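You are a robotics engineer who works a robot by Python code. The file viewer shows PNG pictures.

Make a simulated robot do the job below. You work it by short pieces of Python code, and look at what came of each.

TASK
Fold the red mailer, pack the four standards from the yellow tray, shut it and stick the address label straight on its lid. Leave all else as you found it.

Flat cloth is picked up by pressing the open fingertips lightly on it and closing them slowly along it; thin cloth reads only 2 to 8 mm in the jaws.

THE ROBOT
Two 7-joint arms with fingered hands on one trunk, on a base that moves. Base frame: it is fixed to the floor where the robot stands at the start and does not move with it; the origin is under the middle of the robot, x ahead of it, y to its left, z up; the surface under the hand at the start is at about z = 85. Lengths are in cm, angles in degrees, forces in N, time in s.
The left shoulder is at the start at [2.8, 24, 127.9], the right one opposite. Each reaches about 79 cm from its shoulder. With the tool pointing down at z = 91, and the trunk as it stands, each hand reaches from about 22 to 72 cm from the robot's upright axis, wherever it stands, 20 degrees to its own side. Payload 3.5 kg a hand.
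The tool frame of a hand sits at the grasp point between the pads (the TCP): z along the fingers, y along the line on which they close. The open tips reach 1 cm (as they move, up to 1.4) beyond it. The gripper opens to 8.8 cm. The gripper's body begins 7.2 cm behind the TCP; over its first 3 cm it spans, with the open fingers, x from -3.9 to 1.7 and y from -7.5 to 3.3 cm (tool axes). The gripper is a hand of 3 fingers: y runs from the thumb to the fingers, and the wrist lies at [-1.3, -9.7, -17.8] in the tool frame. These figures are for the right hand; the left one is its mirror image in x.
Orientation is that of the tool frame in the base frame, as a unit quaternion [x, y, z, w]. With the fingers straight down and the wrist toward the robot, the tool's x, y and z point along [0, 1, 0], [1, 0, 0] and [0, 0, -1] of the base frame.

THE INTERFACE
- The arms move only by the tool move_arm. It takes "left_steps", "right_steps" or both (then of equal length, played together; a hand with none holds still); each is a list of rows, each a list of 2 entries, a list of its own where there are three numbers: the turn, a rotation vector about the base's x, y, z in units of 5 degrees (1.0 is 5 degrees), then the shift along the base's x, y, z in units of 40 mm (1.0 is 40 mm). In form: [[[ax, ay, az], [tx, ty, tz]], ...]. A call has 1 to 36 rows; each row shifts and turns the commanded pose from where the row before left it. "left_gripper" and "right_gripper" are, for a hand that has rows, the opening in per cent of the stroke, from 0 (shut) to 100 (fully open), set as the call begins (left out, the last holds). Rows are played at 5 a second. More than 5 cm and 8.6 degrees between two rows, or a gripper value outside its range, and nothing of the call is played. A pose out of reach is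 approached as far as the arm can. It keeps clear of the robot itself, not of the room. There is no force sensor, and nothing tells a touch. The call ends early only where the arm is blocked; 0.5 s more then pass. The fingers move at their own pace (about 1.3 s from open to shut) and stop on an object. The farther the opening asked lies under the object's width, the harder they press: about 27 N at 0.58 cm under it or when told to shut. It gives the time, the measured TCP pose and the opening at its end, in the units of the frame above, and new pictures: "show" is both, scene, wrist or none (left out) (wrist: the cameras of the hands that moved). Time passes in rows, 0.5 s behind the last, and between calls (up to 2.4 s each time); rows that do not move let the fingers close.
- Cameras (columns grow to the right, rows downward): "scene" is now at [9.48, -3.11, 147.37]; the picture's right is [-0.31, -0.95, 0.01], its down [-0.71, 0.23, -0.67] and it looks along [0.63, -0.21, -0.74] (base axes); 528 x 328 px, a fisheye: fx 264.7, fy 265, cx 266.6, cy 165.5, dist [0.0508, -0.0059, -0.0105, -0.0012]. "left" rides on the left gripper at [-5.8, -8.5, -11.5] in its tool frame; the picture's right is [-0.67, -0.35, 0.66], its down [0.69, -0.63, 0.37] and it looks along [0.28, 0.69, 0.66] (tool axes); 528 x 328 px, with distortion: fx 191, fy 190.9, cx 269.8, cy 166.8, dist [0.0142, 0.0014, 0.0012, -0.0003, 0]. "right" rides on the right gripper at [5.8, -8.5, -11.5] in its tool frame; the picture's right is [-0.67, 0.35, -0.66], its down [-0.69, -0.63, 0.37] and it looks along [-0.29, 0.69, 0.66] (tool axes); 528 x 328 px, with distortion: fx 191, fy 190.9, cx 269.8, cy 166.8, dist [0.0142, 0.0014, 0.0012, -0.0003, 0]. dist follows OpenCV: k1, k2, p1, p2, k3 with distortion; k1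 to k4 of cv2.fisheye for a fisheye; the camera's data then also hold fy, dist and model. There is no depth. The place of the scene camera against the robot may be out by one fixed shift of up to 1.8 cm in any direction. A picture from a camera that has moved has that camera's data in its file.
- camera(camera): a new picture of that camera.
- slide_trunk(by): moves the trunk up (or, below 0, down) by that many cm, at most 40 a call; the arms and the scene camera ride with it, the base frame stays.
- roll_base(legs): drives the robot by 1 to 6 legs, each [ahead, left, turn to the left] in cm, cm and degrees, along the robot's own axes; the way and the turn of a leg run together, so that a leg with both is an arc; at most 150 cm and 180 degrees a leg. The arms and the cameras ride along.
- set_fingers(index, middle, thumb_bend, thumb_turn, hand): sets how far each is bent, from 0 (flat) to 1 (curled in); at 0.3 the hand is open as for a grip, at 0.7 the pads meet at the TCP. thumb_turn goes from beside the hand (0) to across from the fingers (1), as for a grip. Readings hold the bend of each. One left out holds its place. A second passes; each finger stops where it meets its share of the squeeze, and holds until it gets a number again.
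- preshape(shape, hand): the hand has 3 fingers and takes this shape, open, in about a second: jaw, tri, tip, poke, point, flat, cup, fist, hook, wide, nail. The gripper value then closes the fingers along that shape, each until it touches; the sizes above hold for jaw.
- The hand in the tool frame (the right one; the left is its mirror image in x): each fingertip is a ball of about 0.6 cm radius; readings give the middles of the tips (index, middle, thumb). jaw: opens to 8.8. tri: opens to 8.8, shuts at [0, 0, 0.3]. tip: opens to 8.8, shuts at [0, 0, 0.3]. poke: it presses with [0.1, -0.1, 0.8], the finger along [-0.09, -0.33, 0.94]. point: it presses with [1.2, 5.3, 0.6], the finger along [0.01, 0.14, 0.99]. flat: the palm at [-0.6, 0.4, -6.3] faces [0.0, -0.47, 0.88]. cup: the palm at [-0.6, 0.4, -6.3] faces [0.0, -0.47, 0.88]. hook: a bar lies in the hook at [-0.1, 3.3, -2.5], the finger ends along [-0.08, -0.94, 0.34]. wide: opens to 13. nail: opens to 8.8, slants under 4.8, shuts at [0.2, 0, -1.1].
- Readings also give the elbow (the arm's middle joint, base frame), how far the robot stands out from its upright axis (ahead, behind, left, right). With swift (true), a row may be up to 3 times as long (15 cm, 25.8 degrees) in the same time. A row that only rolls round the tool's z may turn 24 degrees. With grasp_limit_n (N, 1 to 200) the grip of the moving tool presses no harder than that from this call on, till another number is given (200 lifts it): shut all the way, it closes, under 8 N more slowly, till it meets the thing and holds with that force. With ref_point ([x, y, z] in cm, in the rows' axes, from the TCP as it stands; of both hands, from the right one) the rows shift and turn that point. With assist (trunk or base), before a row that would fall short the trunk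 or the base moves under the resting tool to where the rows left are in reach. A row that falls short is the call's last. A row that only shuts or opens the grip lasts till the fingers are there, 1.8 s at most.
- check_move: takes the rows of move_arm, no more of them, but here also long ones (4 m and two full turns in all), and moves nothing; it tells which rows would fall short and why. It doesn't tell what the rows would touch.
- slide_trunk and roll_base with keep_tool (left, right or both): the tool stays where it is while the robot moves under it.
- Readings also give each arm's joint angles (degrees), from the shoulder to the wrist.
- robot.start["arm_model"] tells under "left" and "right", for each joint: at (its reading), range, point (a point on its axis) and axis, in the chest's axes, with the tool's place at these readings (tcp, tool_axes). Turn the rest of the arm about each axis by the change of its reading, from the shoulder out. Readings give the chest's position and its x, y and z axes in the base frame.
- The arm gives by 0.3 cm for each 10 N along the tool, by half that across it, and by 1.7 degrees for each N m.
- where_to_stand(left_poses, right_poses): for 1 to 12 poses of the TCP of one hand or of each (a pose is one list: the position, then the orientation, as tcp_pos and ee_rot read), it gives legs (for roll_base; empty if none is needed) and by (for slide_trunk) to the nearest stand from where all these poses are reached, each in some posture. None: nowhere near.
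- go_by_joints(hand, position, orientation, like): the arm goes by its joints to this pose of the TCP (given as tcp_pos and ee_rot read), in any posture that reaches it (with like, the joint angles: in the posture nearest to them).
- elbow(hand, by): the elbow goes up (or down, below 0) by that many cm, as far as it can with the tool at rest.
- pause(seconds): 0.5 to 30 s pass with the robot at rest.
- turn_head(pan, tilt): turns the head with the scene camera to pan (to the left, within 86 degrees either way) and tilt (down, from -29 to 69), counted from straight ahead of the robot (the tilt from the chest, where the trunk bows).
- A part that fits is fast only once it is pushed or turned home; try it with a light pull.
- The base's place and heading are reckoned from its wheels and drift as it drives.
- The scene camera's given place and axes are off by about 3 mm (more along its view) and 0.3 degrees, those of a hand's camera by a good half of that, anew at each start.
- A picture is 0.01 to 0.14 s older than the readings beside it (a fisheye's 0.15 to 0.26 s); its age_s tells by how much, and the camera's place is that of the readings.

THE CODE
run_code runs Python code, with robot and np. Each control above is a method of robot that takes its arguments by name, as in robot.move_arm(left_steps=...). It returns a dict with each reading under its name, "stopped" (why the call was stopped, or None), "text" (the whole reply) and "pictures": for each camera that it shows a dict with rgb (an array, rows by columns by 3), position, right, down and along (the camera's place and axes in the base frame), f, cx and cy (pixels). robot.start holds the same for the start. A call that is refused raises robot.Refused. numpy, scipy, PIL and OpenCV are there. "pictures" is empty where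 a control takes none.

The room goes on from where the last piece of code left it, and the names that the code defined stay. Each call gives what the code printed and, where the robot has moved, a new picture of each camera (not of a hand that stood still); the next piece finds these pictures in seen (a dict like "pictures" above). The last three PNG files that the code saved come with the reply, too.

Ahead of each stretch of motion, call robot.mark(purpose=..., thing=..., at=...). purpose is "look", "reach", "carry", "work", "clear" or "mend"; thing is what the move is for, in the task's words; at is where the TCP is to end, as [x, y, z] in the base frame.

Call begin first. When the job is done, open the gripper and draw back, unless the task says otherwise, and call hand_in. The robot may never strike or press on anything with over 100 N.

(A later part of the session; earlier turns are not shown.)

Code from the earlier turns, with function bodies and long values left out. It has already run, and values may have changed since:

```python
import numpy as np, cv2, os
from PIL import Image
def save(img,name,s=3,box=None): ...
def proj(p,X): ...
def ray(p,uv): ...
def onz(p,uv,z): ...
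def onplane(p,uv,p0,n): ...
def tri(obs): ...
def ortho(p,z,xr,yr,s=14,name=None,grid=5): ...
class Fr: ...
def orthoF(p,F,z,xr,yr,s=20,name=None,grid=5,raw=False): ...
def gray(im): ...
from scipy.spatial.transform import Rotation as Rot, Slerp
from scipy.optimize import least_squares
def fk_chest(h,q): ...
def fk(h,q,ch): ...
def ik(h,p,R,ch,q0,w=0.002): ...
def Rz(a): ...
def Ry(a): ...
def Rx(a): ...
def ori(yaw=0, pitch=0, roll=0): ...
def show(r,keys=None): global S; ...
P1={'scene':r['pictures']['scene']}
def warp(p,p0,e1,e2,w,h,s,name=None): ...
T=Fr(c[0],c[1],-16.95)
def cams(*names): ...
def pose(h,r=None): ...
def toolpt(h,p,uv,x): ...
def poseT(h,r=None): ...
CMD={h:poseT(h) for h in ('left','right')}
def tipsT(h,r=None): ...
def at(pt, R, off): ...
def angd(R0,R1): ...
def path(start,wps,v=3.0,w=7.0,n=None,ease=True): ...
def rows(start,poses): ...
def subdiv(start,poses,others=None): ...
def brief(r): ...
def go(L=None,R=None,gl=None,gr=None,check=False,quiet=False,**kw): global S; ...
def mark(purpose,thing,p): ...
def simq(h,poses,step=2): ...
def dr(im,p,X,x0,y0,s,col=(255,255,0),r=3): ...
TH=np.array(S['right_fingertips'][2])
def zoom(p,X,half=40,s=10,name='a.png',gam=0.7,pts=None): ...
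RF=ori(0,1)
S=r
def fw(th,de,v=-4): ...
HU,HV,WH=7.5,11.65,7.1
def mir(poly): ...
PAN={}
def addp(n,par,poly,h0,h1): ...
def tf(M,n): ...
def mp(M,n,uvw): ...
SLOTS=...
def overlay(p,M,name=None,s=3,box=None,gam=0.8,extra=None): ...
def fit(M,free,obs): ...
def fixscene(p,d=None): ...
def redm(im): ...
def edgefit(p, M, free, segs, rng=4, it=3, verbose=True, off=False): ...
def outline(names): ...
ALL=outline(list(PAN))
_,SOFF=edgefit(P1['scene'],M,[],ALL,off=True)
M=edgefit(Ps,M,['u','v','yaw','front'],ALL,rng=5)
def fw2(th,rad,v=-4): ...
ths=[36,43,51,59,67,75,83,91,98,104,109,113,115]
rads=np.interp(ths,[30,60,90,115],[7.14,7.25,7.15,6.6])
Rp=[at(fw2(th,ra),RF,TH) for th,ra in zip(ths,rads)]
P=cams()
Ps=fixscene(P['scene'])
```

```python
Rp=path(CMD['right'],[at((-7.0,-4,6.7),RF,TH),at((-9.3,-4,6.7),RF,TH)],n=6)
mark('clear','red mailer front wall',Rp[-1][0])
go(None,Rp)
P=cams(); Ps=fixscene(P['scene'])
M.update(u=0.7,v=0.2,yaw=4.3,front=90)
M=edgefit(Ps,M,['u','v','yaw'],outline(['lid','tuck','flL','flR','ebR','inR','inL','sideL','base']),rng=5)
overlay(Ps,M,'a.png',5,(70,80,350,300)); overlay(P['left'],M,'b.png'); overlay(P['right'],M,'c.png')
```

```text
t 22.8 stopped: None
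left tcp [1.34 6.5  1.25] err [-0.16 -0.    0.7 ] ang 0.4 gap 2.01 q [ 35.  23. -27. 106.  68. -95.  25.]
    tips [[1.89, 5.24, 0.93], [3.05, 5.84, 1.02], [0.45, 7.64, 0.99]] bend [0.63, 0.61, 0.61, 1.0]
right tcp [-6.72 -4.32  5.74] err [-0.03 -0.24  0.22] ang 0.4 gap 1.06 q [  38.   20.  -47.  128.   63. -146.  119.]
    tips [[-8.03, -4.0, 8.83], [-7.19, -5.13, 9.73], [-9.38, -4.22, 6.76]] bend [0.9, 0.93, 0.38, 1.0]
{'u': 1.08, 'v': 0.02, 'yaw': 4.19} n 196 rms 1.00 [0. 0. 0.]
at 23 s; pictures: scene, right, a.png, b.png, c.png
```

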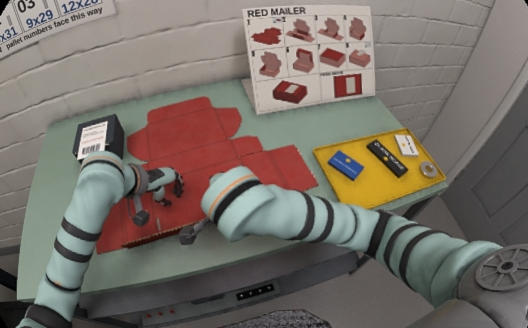

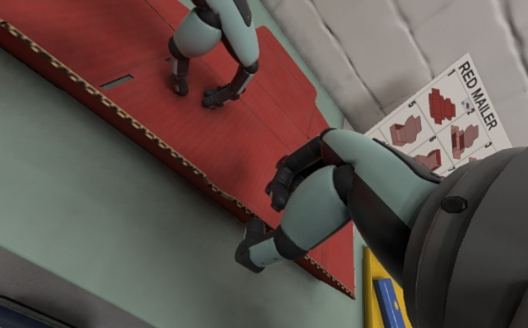

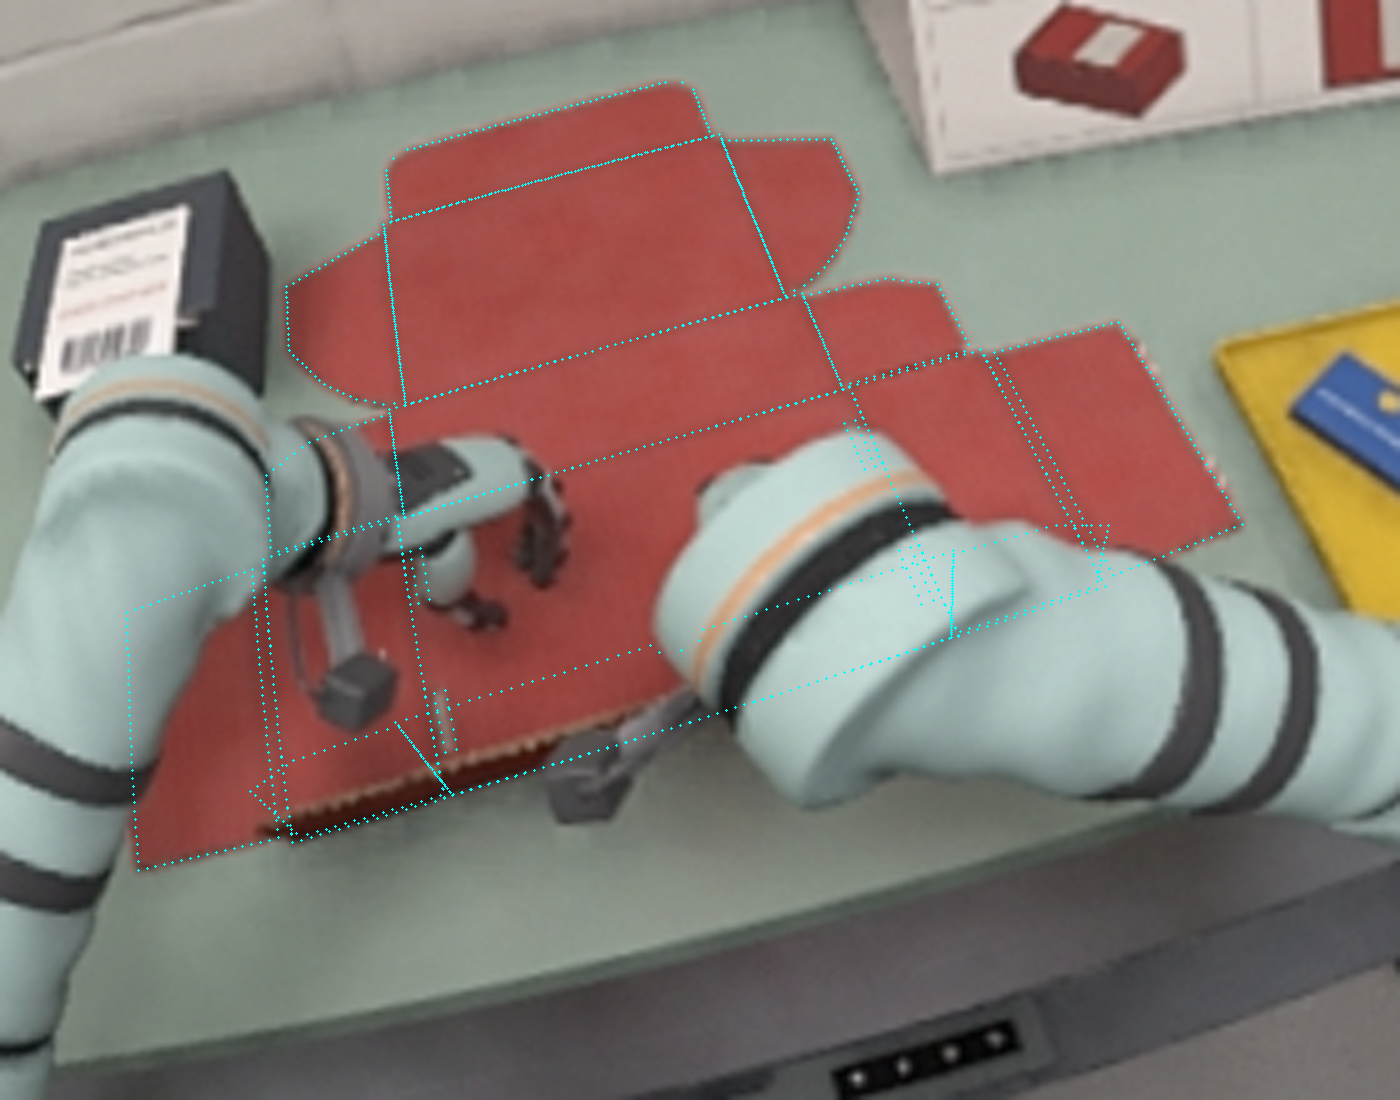

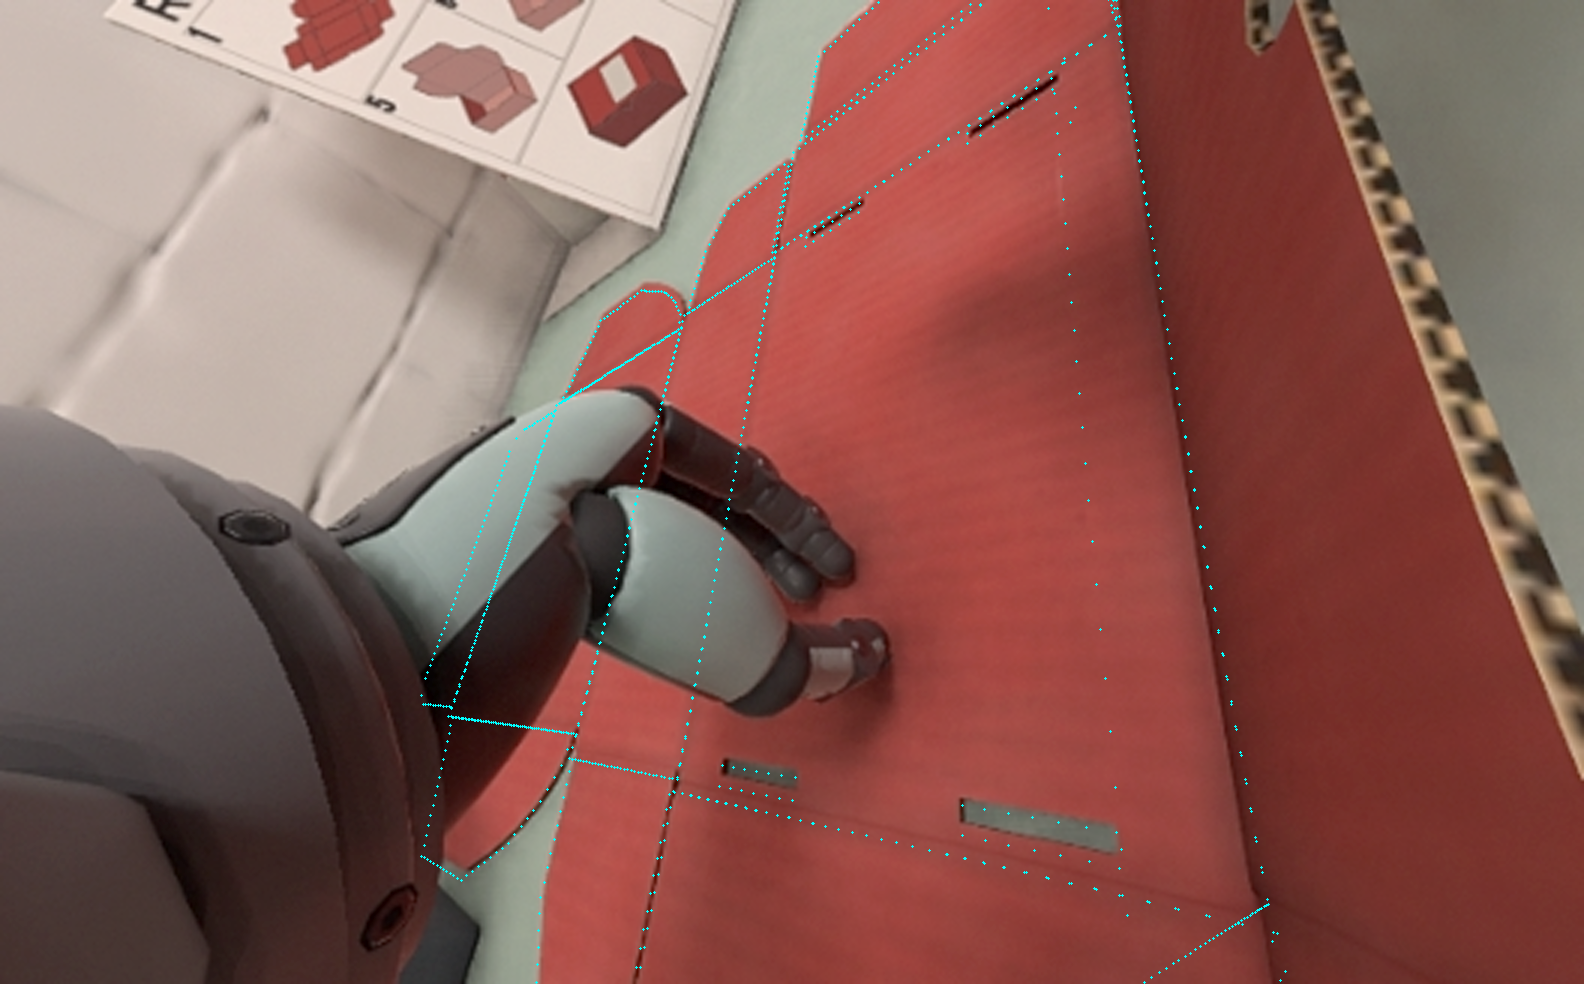

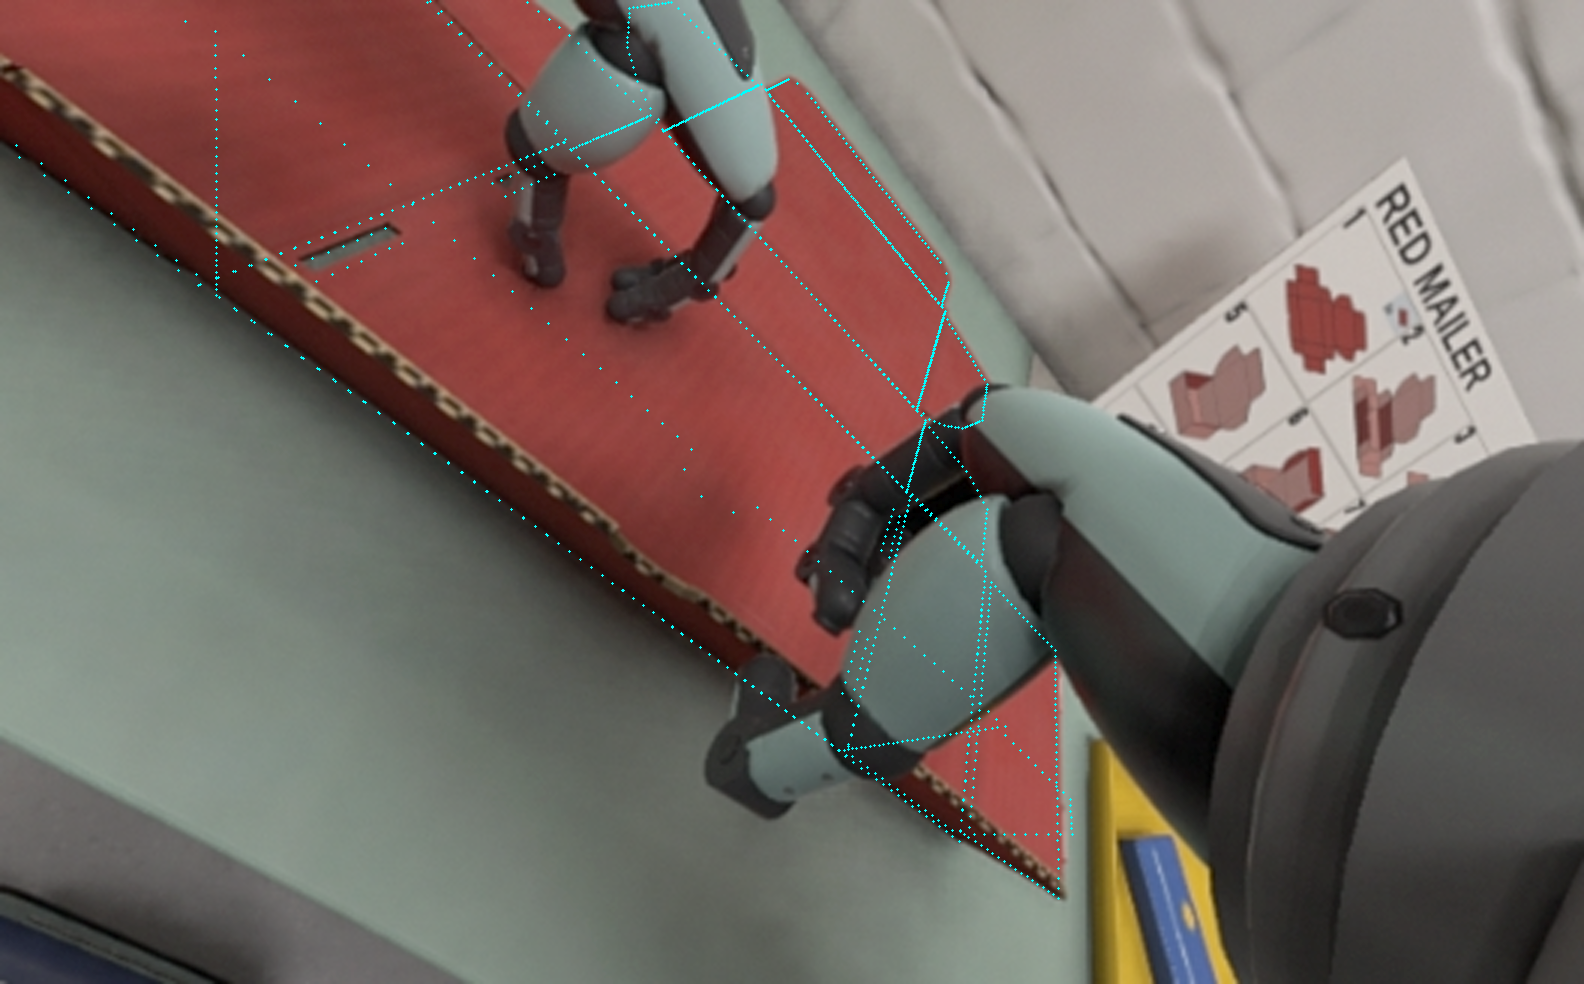

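```python
def edge_angle(p,M,n,a,b,uvs,lo=0,hi=180):
    # crease angle at which the panel's edge a-b runs through the picked pixels
    def f(x):
        m=dict(M); m[n]=x[0]; L=proj(p,T.w(mp(m,n,np.linspace(a,b,400))))
        return [np.linalg.norm(L-np.array(uv),axis=1).min() for uv in uvs]
    xs=np.arange(lo,hi,0.5); c=[np.mean(f([x])) for x in xs]; i=int(np.argmin(c)); return xs[i],round(c[i],1)
print(edge_angle(P['right'],M,'front',(-14.6,-11.3),(-14.6,11.3),[(100,92),(150,130),(200,172)]))
print(edge_angle(P['left'],M,'front',(-14.6,-11.3),(-14.6,11.3),[(458,60),(490,150)]))
Rp=path(CMD['right'],[at((-11.2,-4,5.9),RF,TH),at((-12.9,-4,4.6),RF,TH)],n=5)
go(None,Rp)
P=cams(); Ps=fixscene(P['scene'])
M['front']=55
overlay(Ps,M,'a.png',5,(70,80,350,300)); overlay(P['left'],M,'b.png'); overlay(P['right'],M,'c.png')
```

```text
(np.float64(70.0), np.float64(1.2))
(np.float64(68.5), np.float64(1.8))
t 24.2 stopped: None
left tcp [1.34 6.5  1.25] err [-0.16 -0.    0.7 ] ang 0.4 gap 2.01 q [ 35.  23. -27. 106.  68. -95.  25.]
    tips [[1.89, 5.24, 0.93], [3.05, 5.84, 1.02], [0.45, 7.64, 0.99]] bend [0.63, 0.61, 0.61, 1.0]
right tcp [-10.46  -4.03   3.56] err [-0.17  0.05  0.14] ang 0.3 gap 1.03 q [  33.   20.  -52.  132.   58. -148.  123.]
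    tips [[-11.76, -3.7, 6.65], [-10.92, -4.82, 7.55], [-13.11, -3.93, 4.59]] bend [0.9, 0.93, 0.39, 1.0]
at 24 s; pictures: scene, right, a.png, b.png, c.png
```

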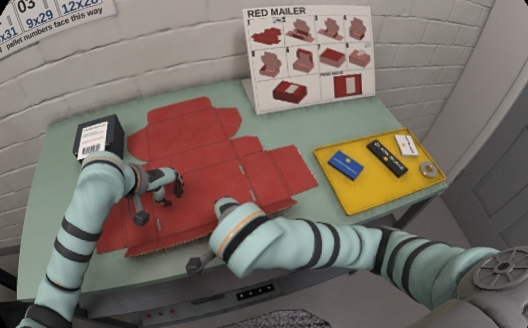

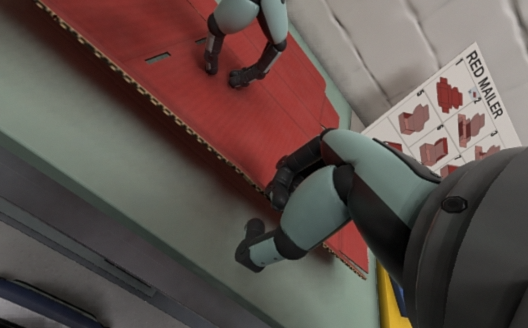

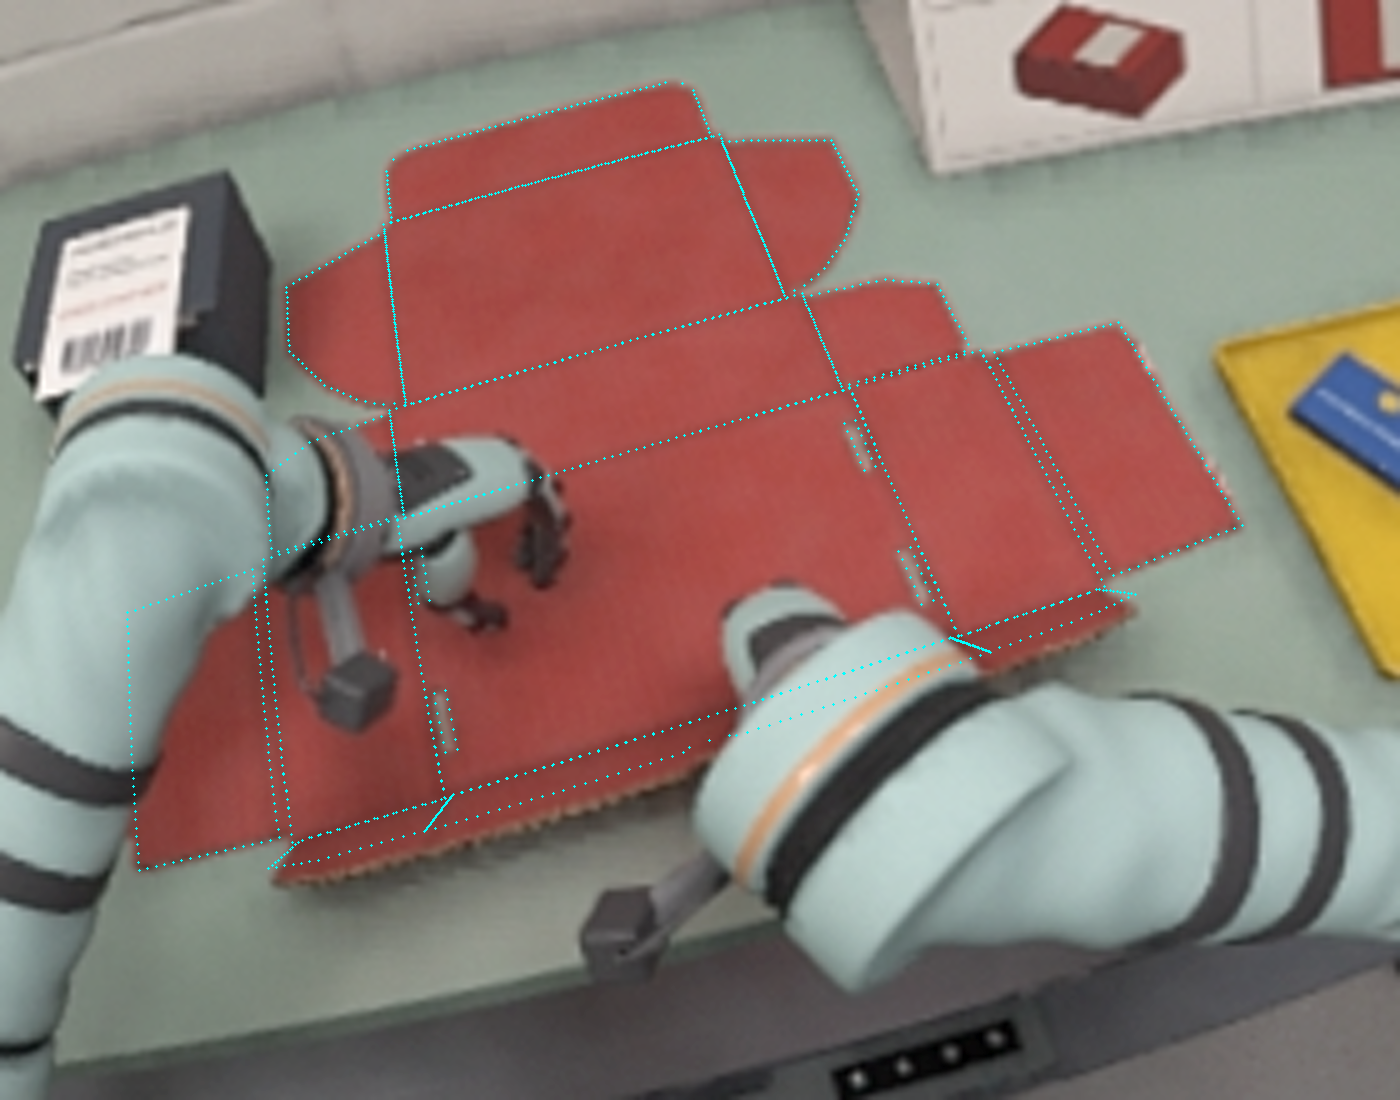

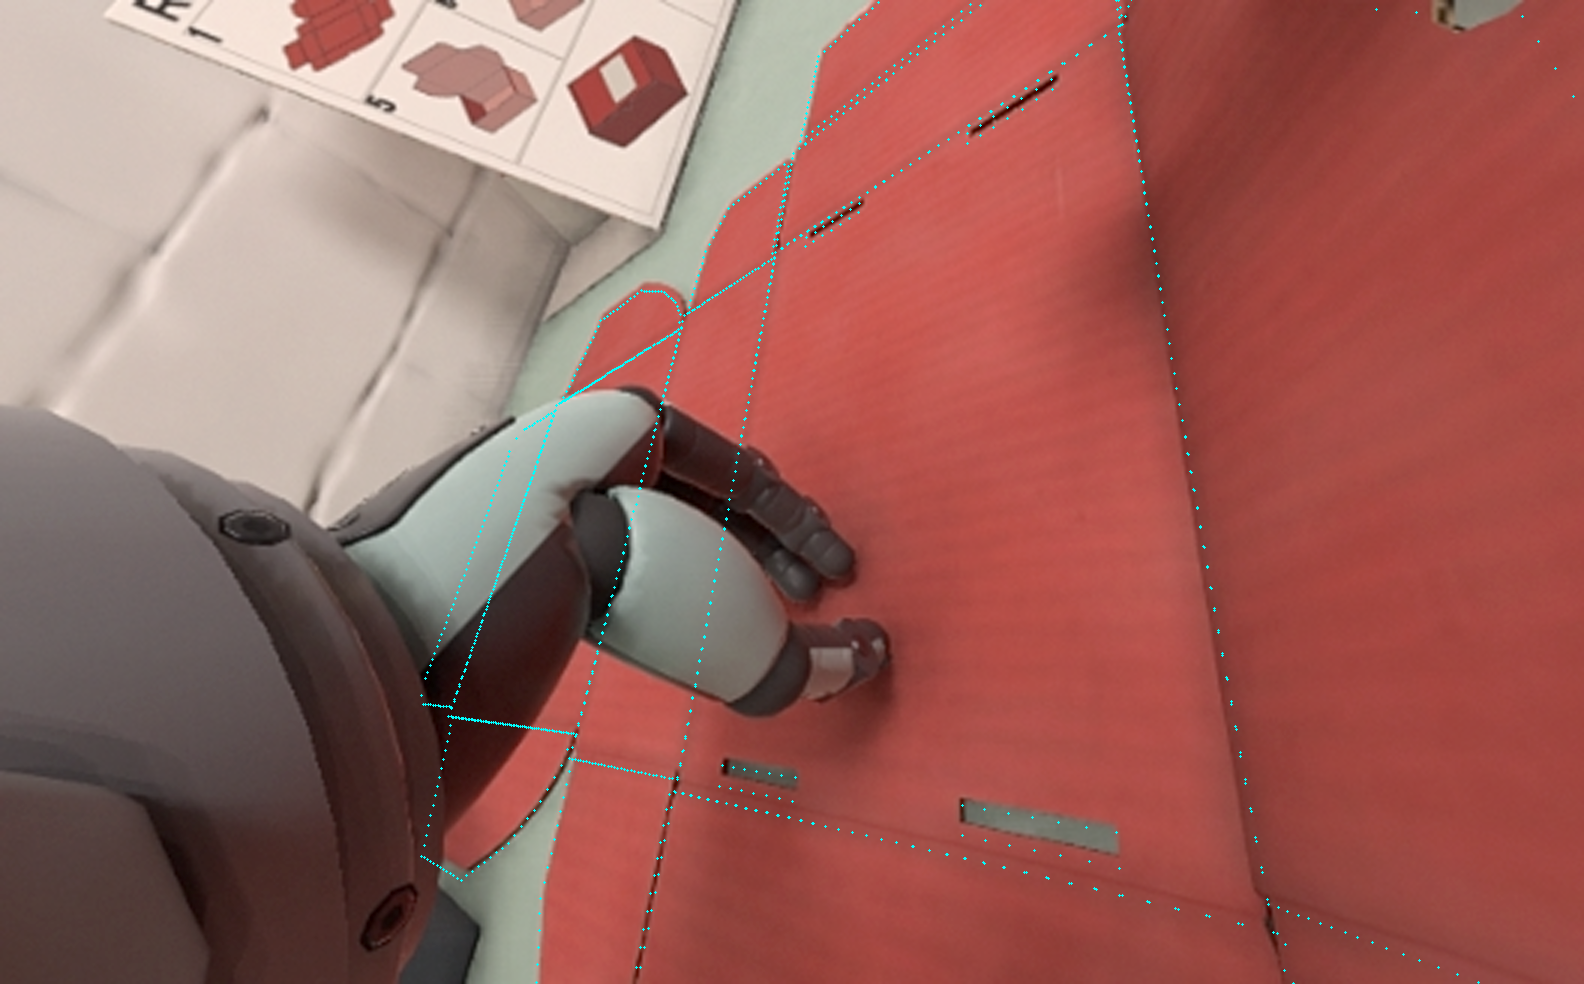

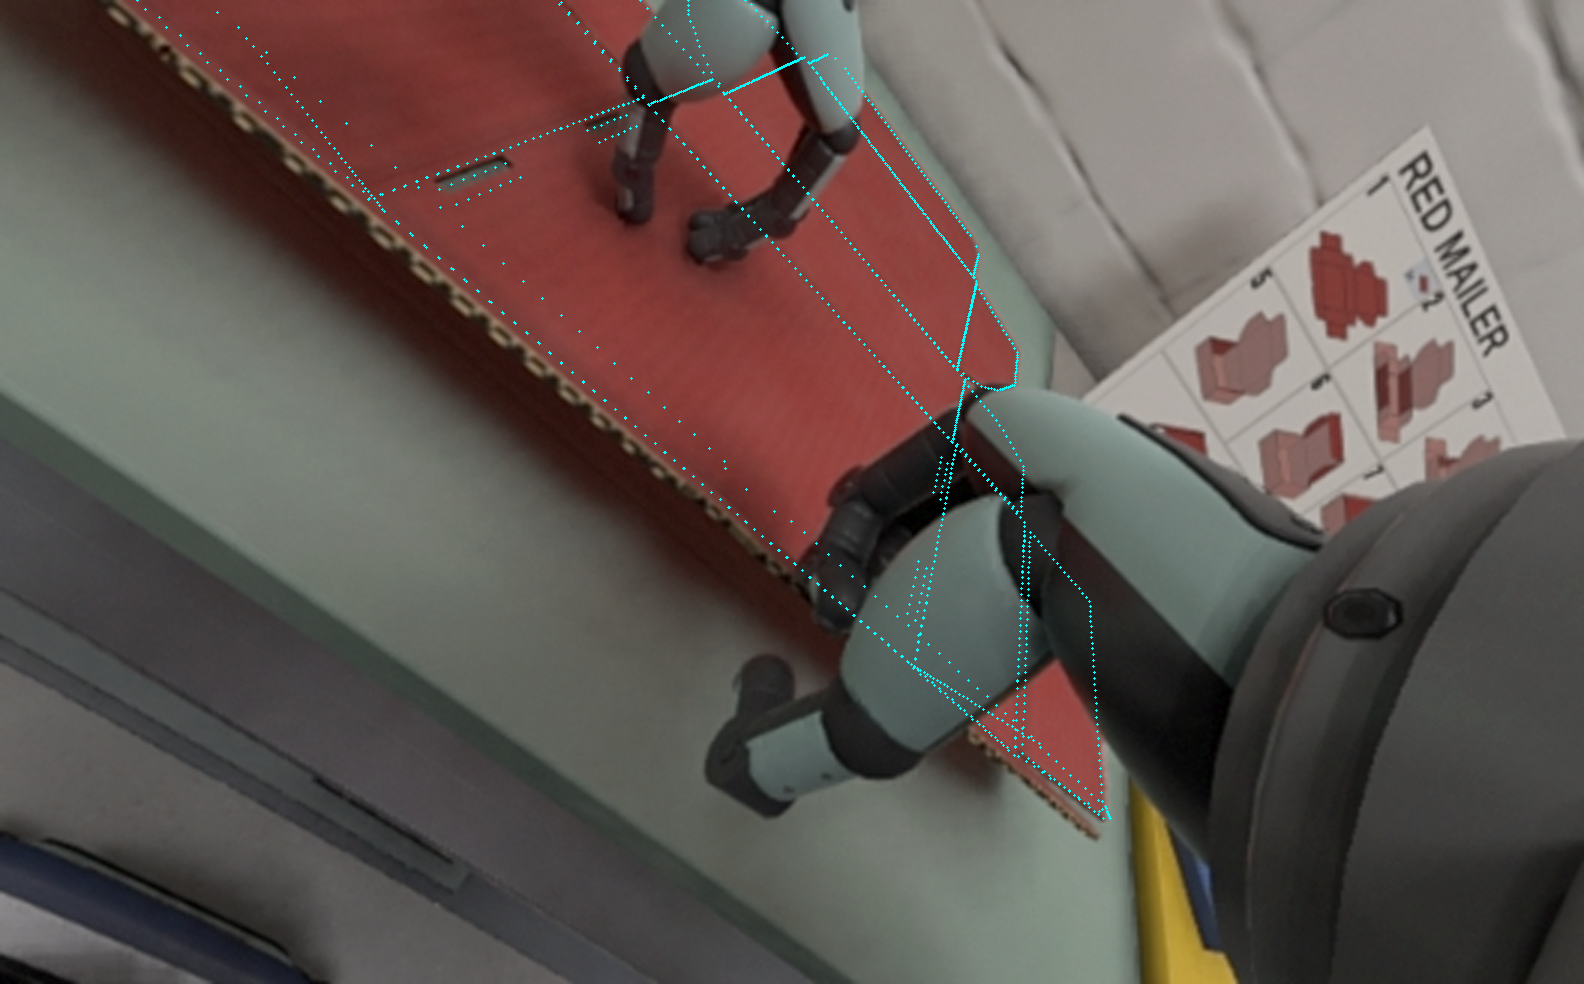

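```python
def carry(pose_,M0,M1):
    R=Rz(M1['yaw']-M0['yaw']); p,Q=pose_
    return (R@(p-np.array([M0['u'],M0['v'],0]))+np.array([M1['u'],M1['v'],0]),R@Q)
Mt=dict(M,u=-3.0,v=0.0,yaw=0.0)
Lt=carry(CMD['left'],M,Mt); print(Lt[0])
Lp=[CMD['left']]*5+path(CMD['left'],[Lt],n=10)
Rp=path(CMD['right'],[((-10.0,-4.5,8.5),ori(3,0)),((-5,-13,11.5),ori(25,3)),((4,-26,8),ori(68,8))],v=2.6,w=6.5)
go(Lp,Rp,check=True); simq('right',Rp,3)
```

```text
[-2.11  6.44  0.55]
left 15 rows; max step 0.5 cm 0.6 deg
right 15 rows; max step 3.3 cm 7.2 deg
every row is in reach
left fingertips at the last pose, as now bent (base frame): [[52.9, -26.7, 85.4], [54.2, -26.5, 85.4], [52.4, -24.0, 85.5]]
right fingertips at the last pose, as now bent (base frame): [[47.7, -59.2, 96.1], [49.1, -59.2, 97.1], [47.3, -60.2, 93.9]]
2 [  25.    3.  -37.  135.   62. -164.  109.] err 0.00 elbow [-29. -22.   4.] wrist [-20.  -6.  26.]
5 [  28.   15.  -22.  138.   74. -148.   85.] err 0.00 elbow [-27. -29.   6.] wrist [-16. -14.  29.]
8 [  26.   21.    1.  128.   87. -127.   40.] err 0.00 elbow [-28. -33.   7.] wrist [-10. -25.  28.]
11 [  29.   23.   12.  110.  102. -126.   12.] err 0.00 elbow [-26. -34.   8.] wrist [ -4. -33.  26.]
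14 [  33.   25.   15.   94.  111. -130.   -6.] err 0.00 elbow [-24. -35.  10.] wrist [  1. -38.  24.]
at 24 s; pictures: scene
```

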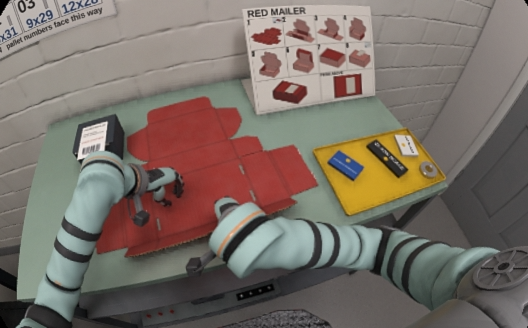

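```python
mark('reach','red mailer back wall',Rp[-1][0])
go(Lp,Rp)
r=robot.preshape(shape='flat',hand='right'); S=r; brief(r); print(r['right_fingertips'])
P=cams(); Ps=fixscene(P['scene'])
M.update(u=-3,v=0,yaw=0,front=62)
M=edgefit(Ps,M,['u','v','yaw'],outline(['lid','tuck','flL','flR','ebR','inR','inL','sideL','base']),rng=6)
overlay(Ps,M,'a.png',4,(70,80,420,300)); overlay(P['left'],M,'b.png'); overlay(P['right'],M,'c.png')
```

```text
t 28.0 stopped: None
left tcp [-2.01  6.44  1.16] err [0.09 0.   0.61] ang 0.3 gap 2.11 q [ 31.  25. -29. 113.  70. -96.  25.]
    tips [[-1.5, 4.9, 0.83], [-0.36, 5.66, 0.94], [-2.77, 7.63, 0.95]] bend [0.61, 0.61, 0.61, 1.0]
right tcp [  3.64 -26.09   8.13] err [-0.36 -0.09  0.13] ang 0.3 gap 0.97 q [  32.   28.   13.   96.  111. -126.   -6.]
    tips [[2.68, -27.67, 11.1], [4.02, -27.27, 12.03], [2.51, -28.6, 8.82]] bend [0.9, 0.93, 0.39, 1.0]
t 28.9 stopped: None
left tcp [-2.01  6.44  1.16] err [0.09 0.   0.61] ang 0.3 gap 2.11 q [ 31.  25. -29. 113.  70. -96.  25.]
    tips [[-1.5, 4.9, 0.83], [-0.36, 5.66, 0.94], [-2.77, 7.63, 0.95]] bend [0.61, 0.61, 0.61, 1.0]
right tcp [  3.64 -26.08   8.13] err [-0.36 -0.08  0.13] ang 0.3 gap 8.06 q [  32.   28.   13.   96.  111. -126.   -6.]
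    tips [[5.57, -18.76, 11.13], [7.51, -19.0, 10.34], [1.28, -21.11, 12.55]] bend [0.02, 0.06, 0.35, 0.24]
[[0.96, 7.86, -1.89], [-0.93, 8.25, -1.03], [4.05, 4.31, -3.84]]
{'u': -1.99, 'v': -0.25, 'yaw': 4.59} n 131 rms 2.22 [0. 0. 0.]
at 29 s; pictures: scene, right, left, a.png, b.png, c.png
```

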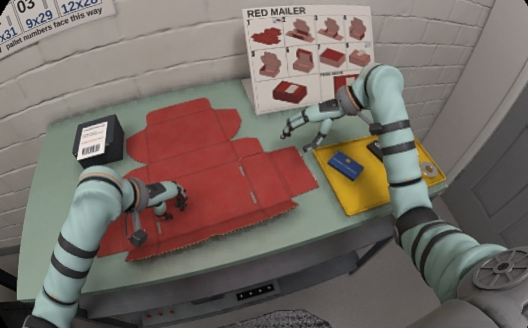

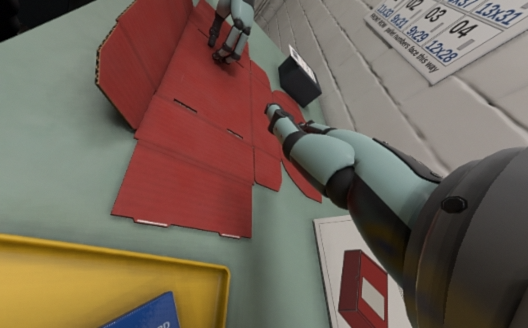

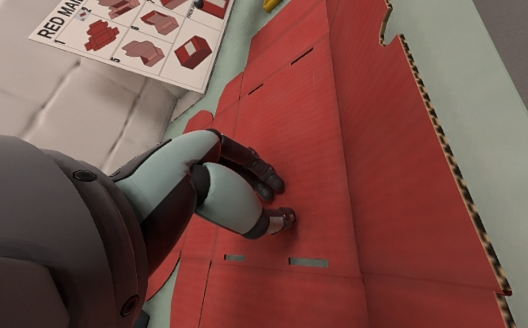

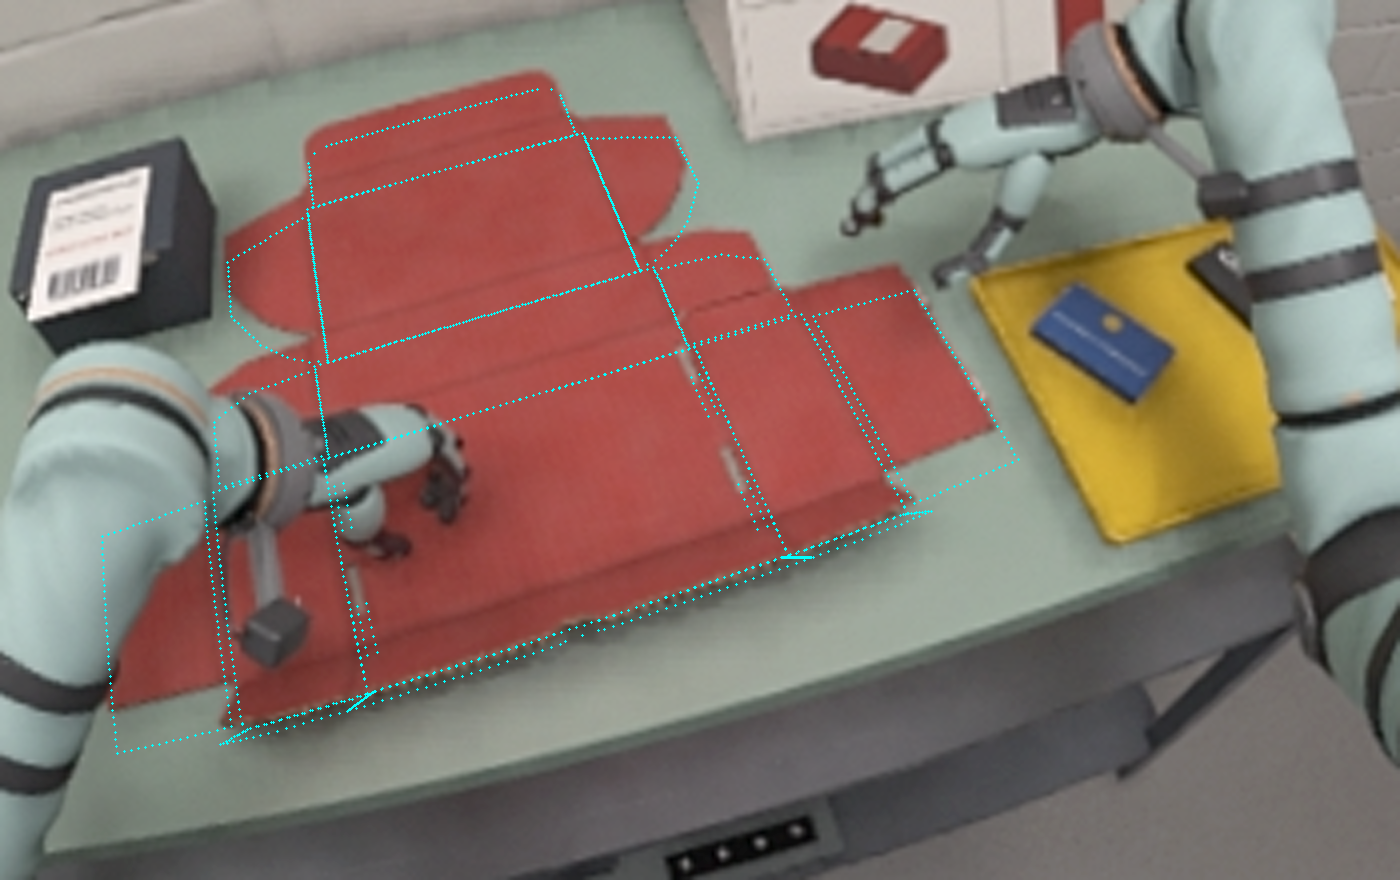

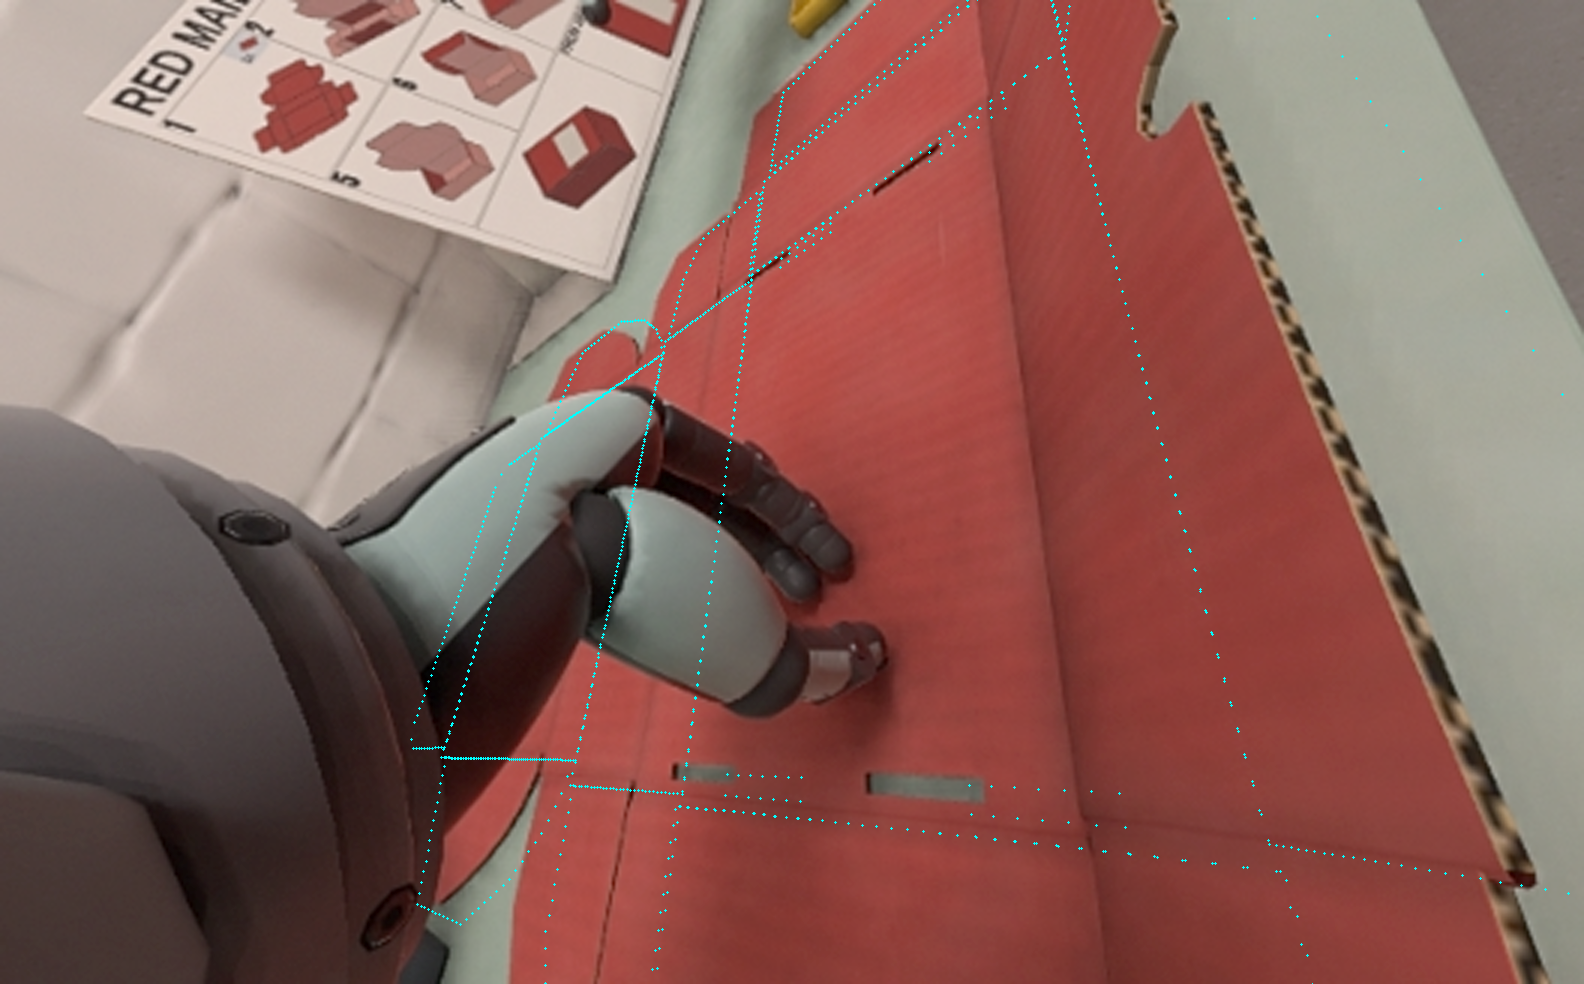

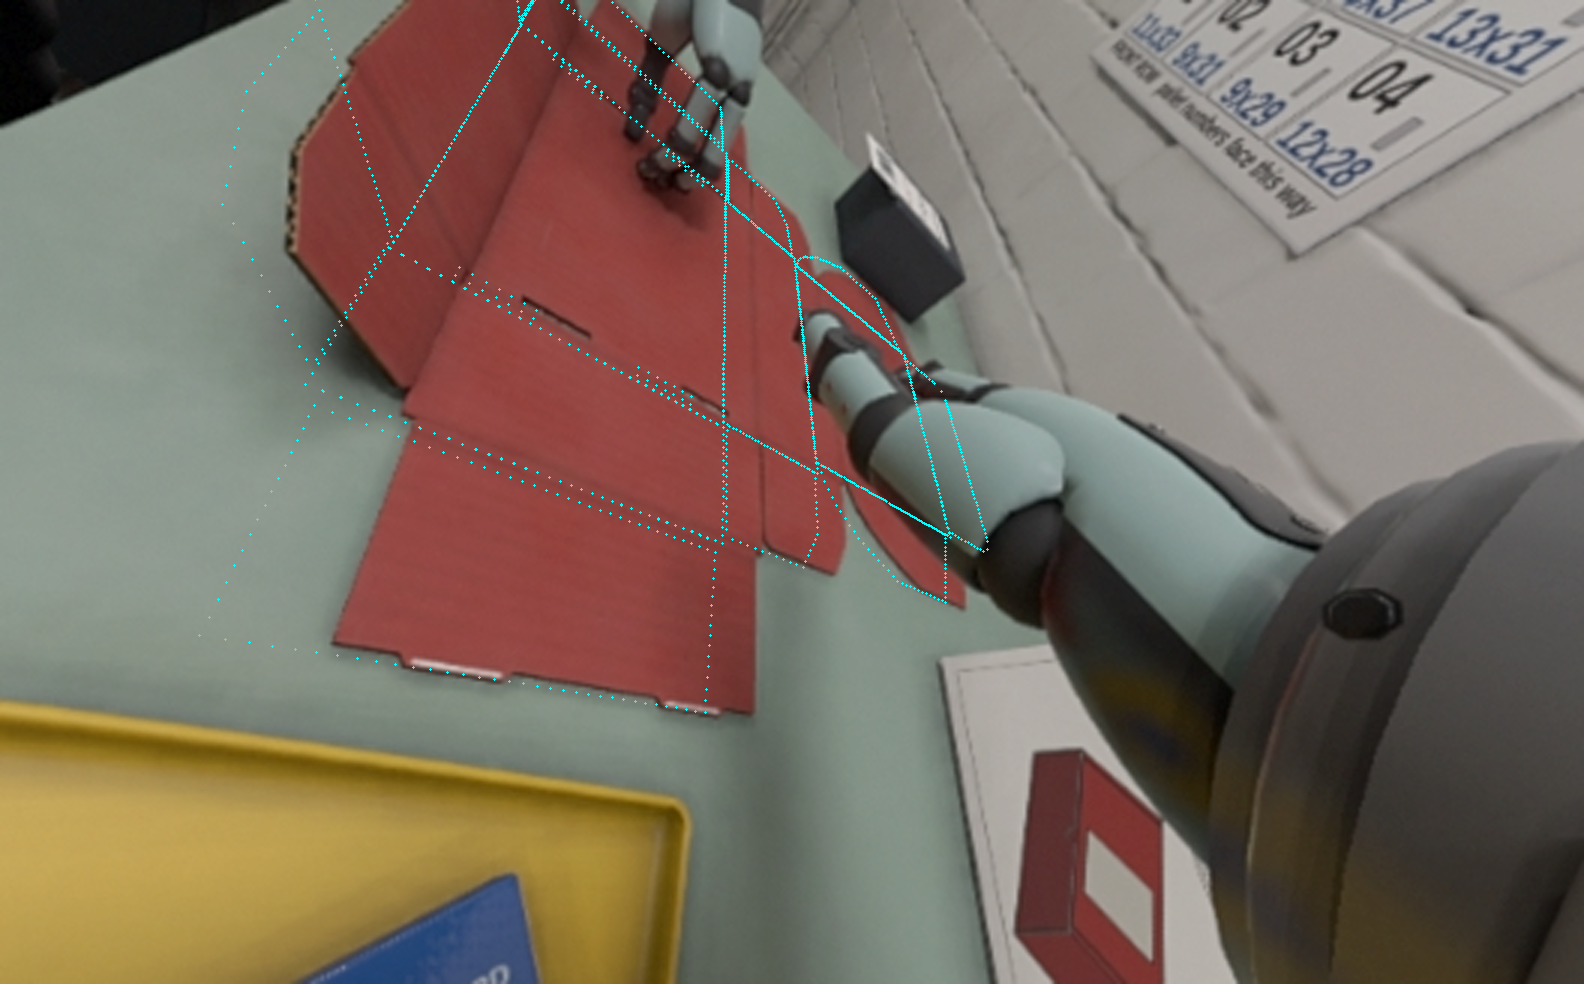

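```python
M.update(u=1.08,v=0.02,yaw=4.19,front=52)
M=edgefit(Ps,M,['u','v','yaw'],outline(['lid','tuck','flL','flR','ebR','inR','inL','sideL','base']),rng=4)
print(edge_angle(P['left'],M,'front',(-14.6,-11.3),(-14.6,11.3),[(412,58),(463,188)]))
M=edgefit(P['right'],M,['front'],outline(['efR','front']),rng=6)
overlay(Ps,M,'a.png',4,(70,80,420,300)); overlay(P['left'],M,'b.png'); overlay(P['right'],M,'c.png')
```

```text
{'u': 0.51, 'v': -0.03, 'yaw': 4.67} n 170 rms 0.45 [0. 0. 0.]
(np.float64(49.0), np.float64(2.0))
{'front': 45.5} n 22 rms 1.02 [0. 0. 0.]
at 29 s; pictures: a.png, b.png, c.png
```

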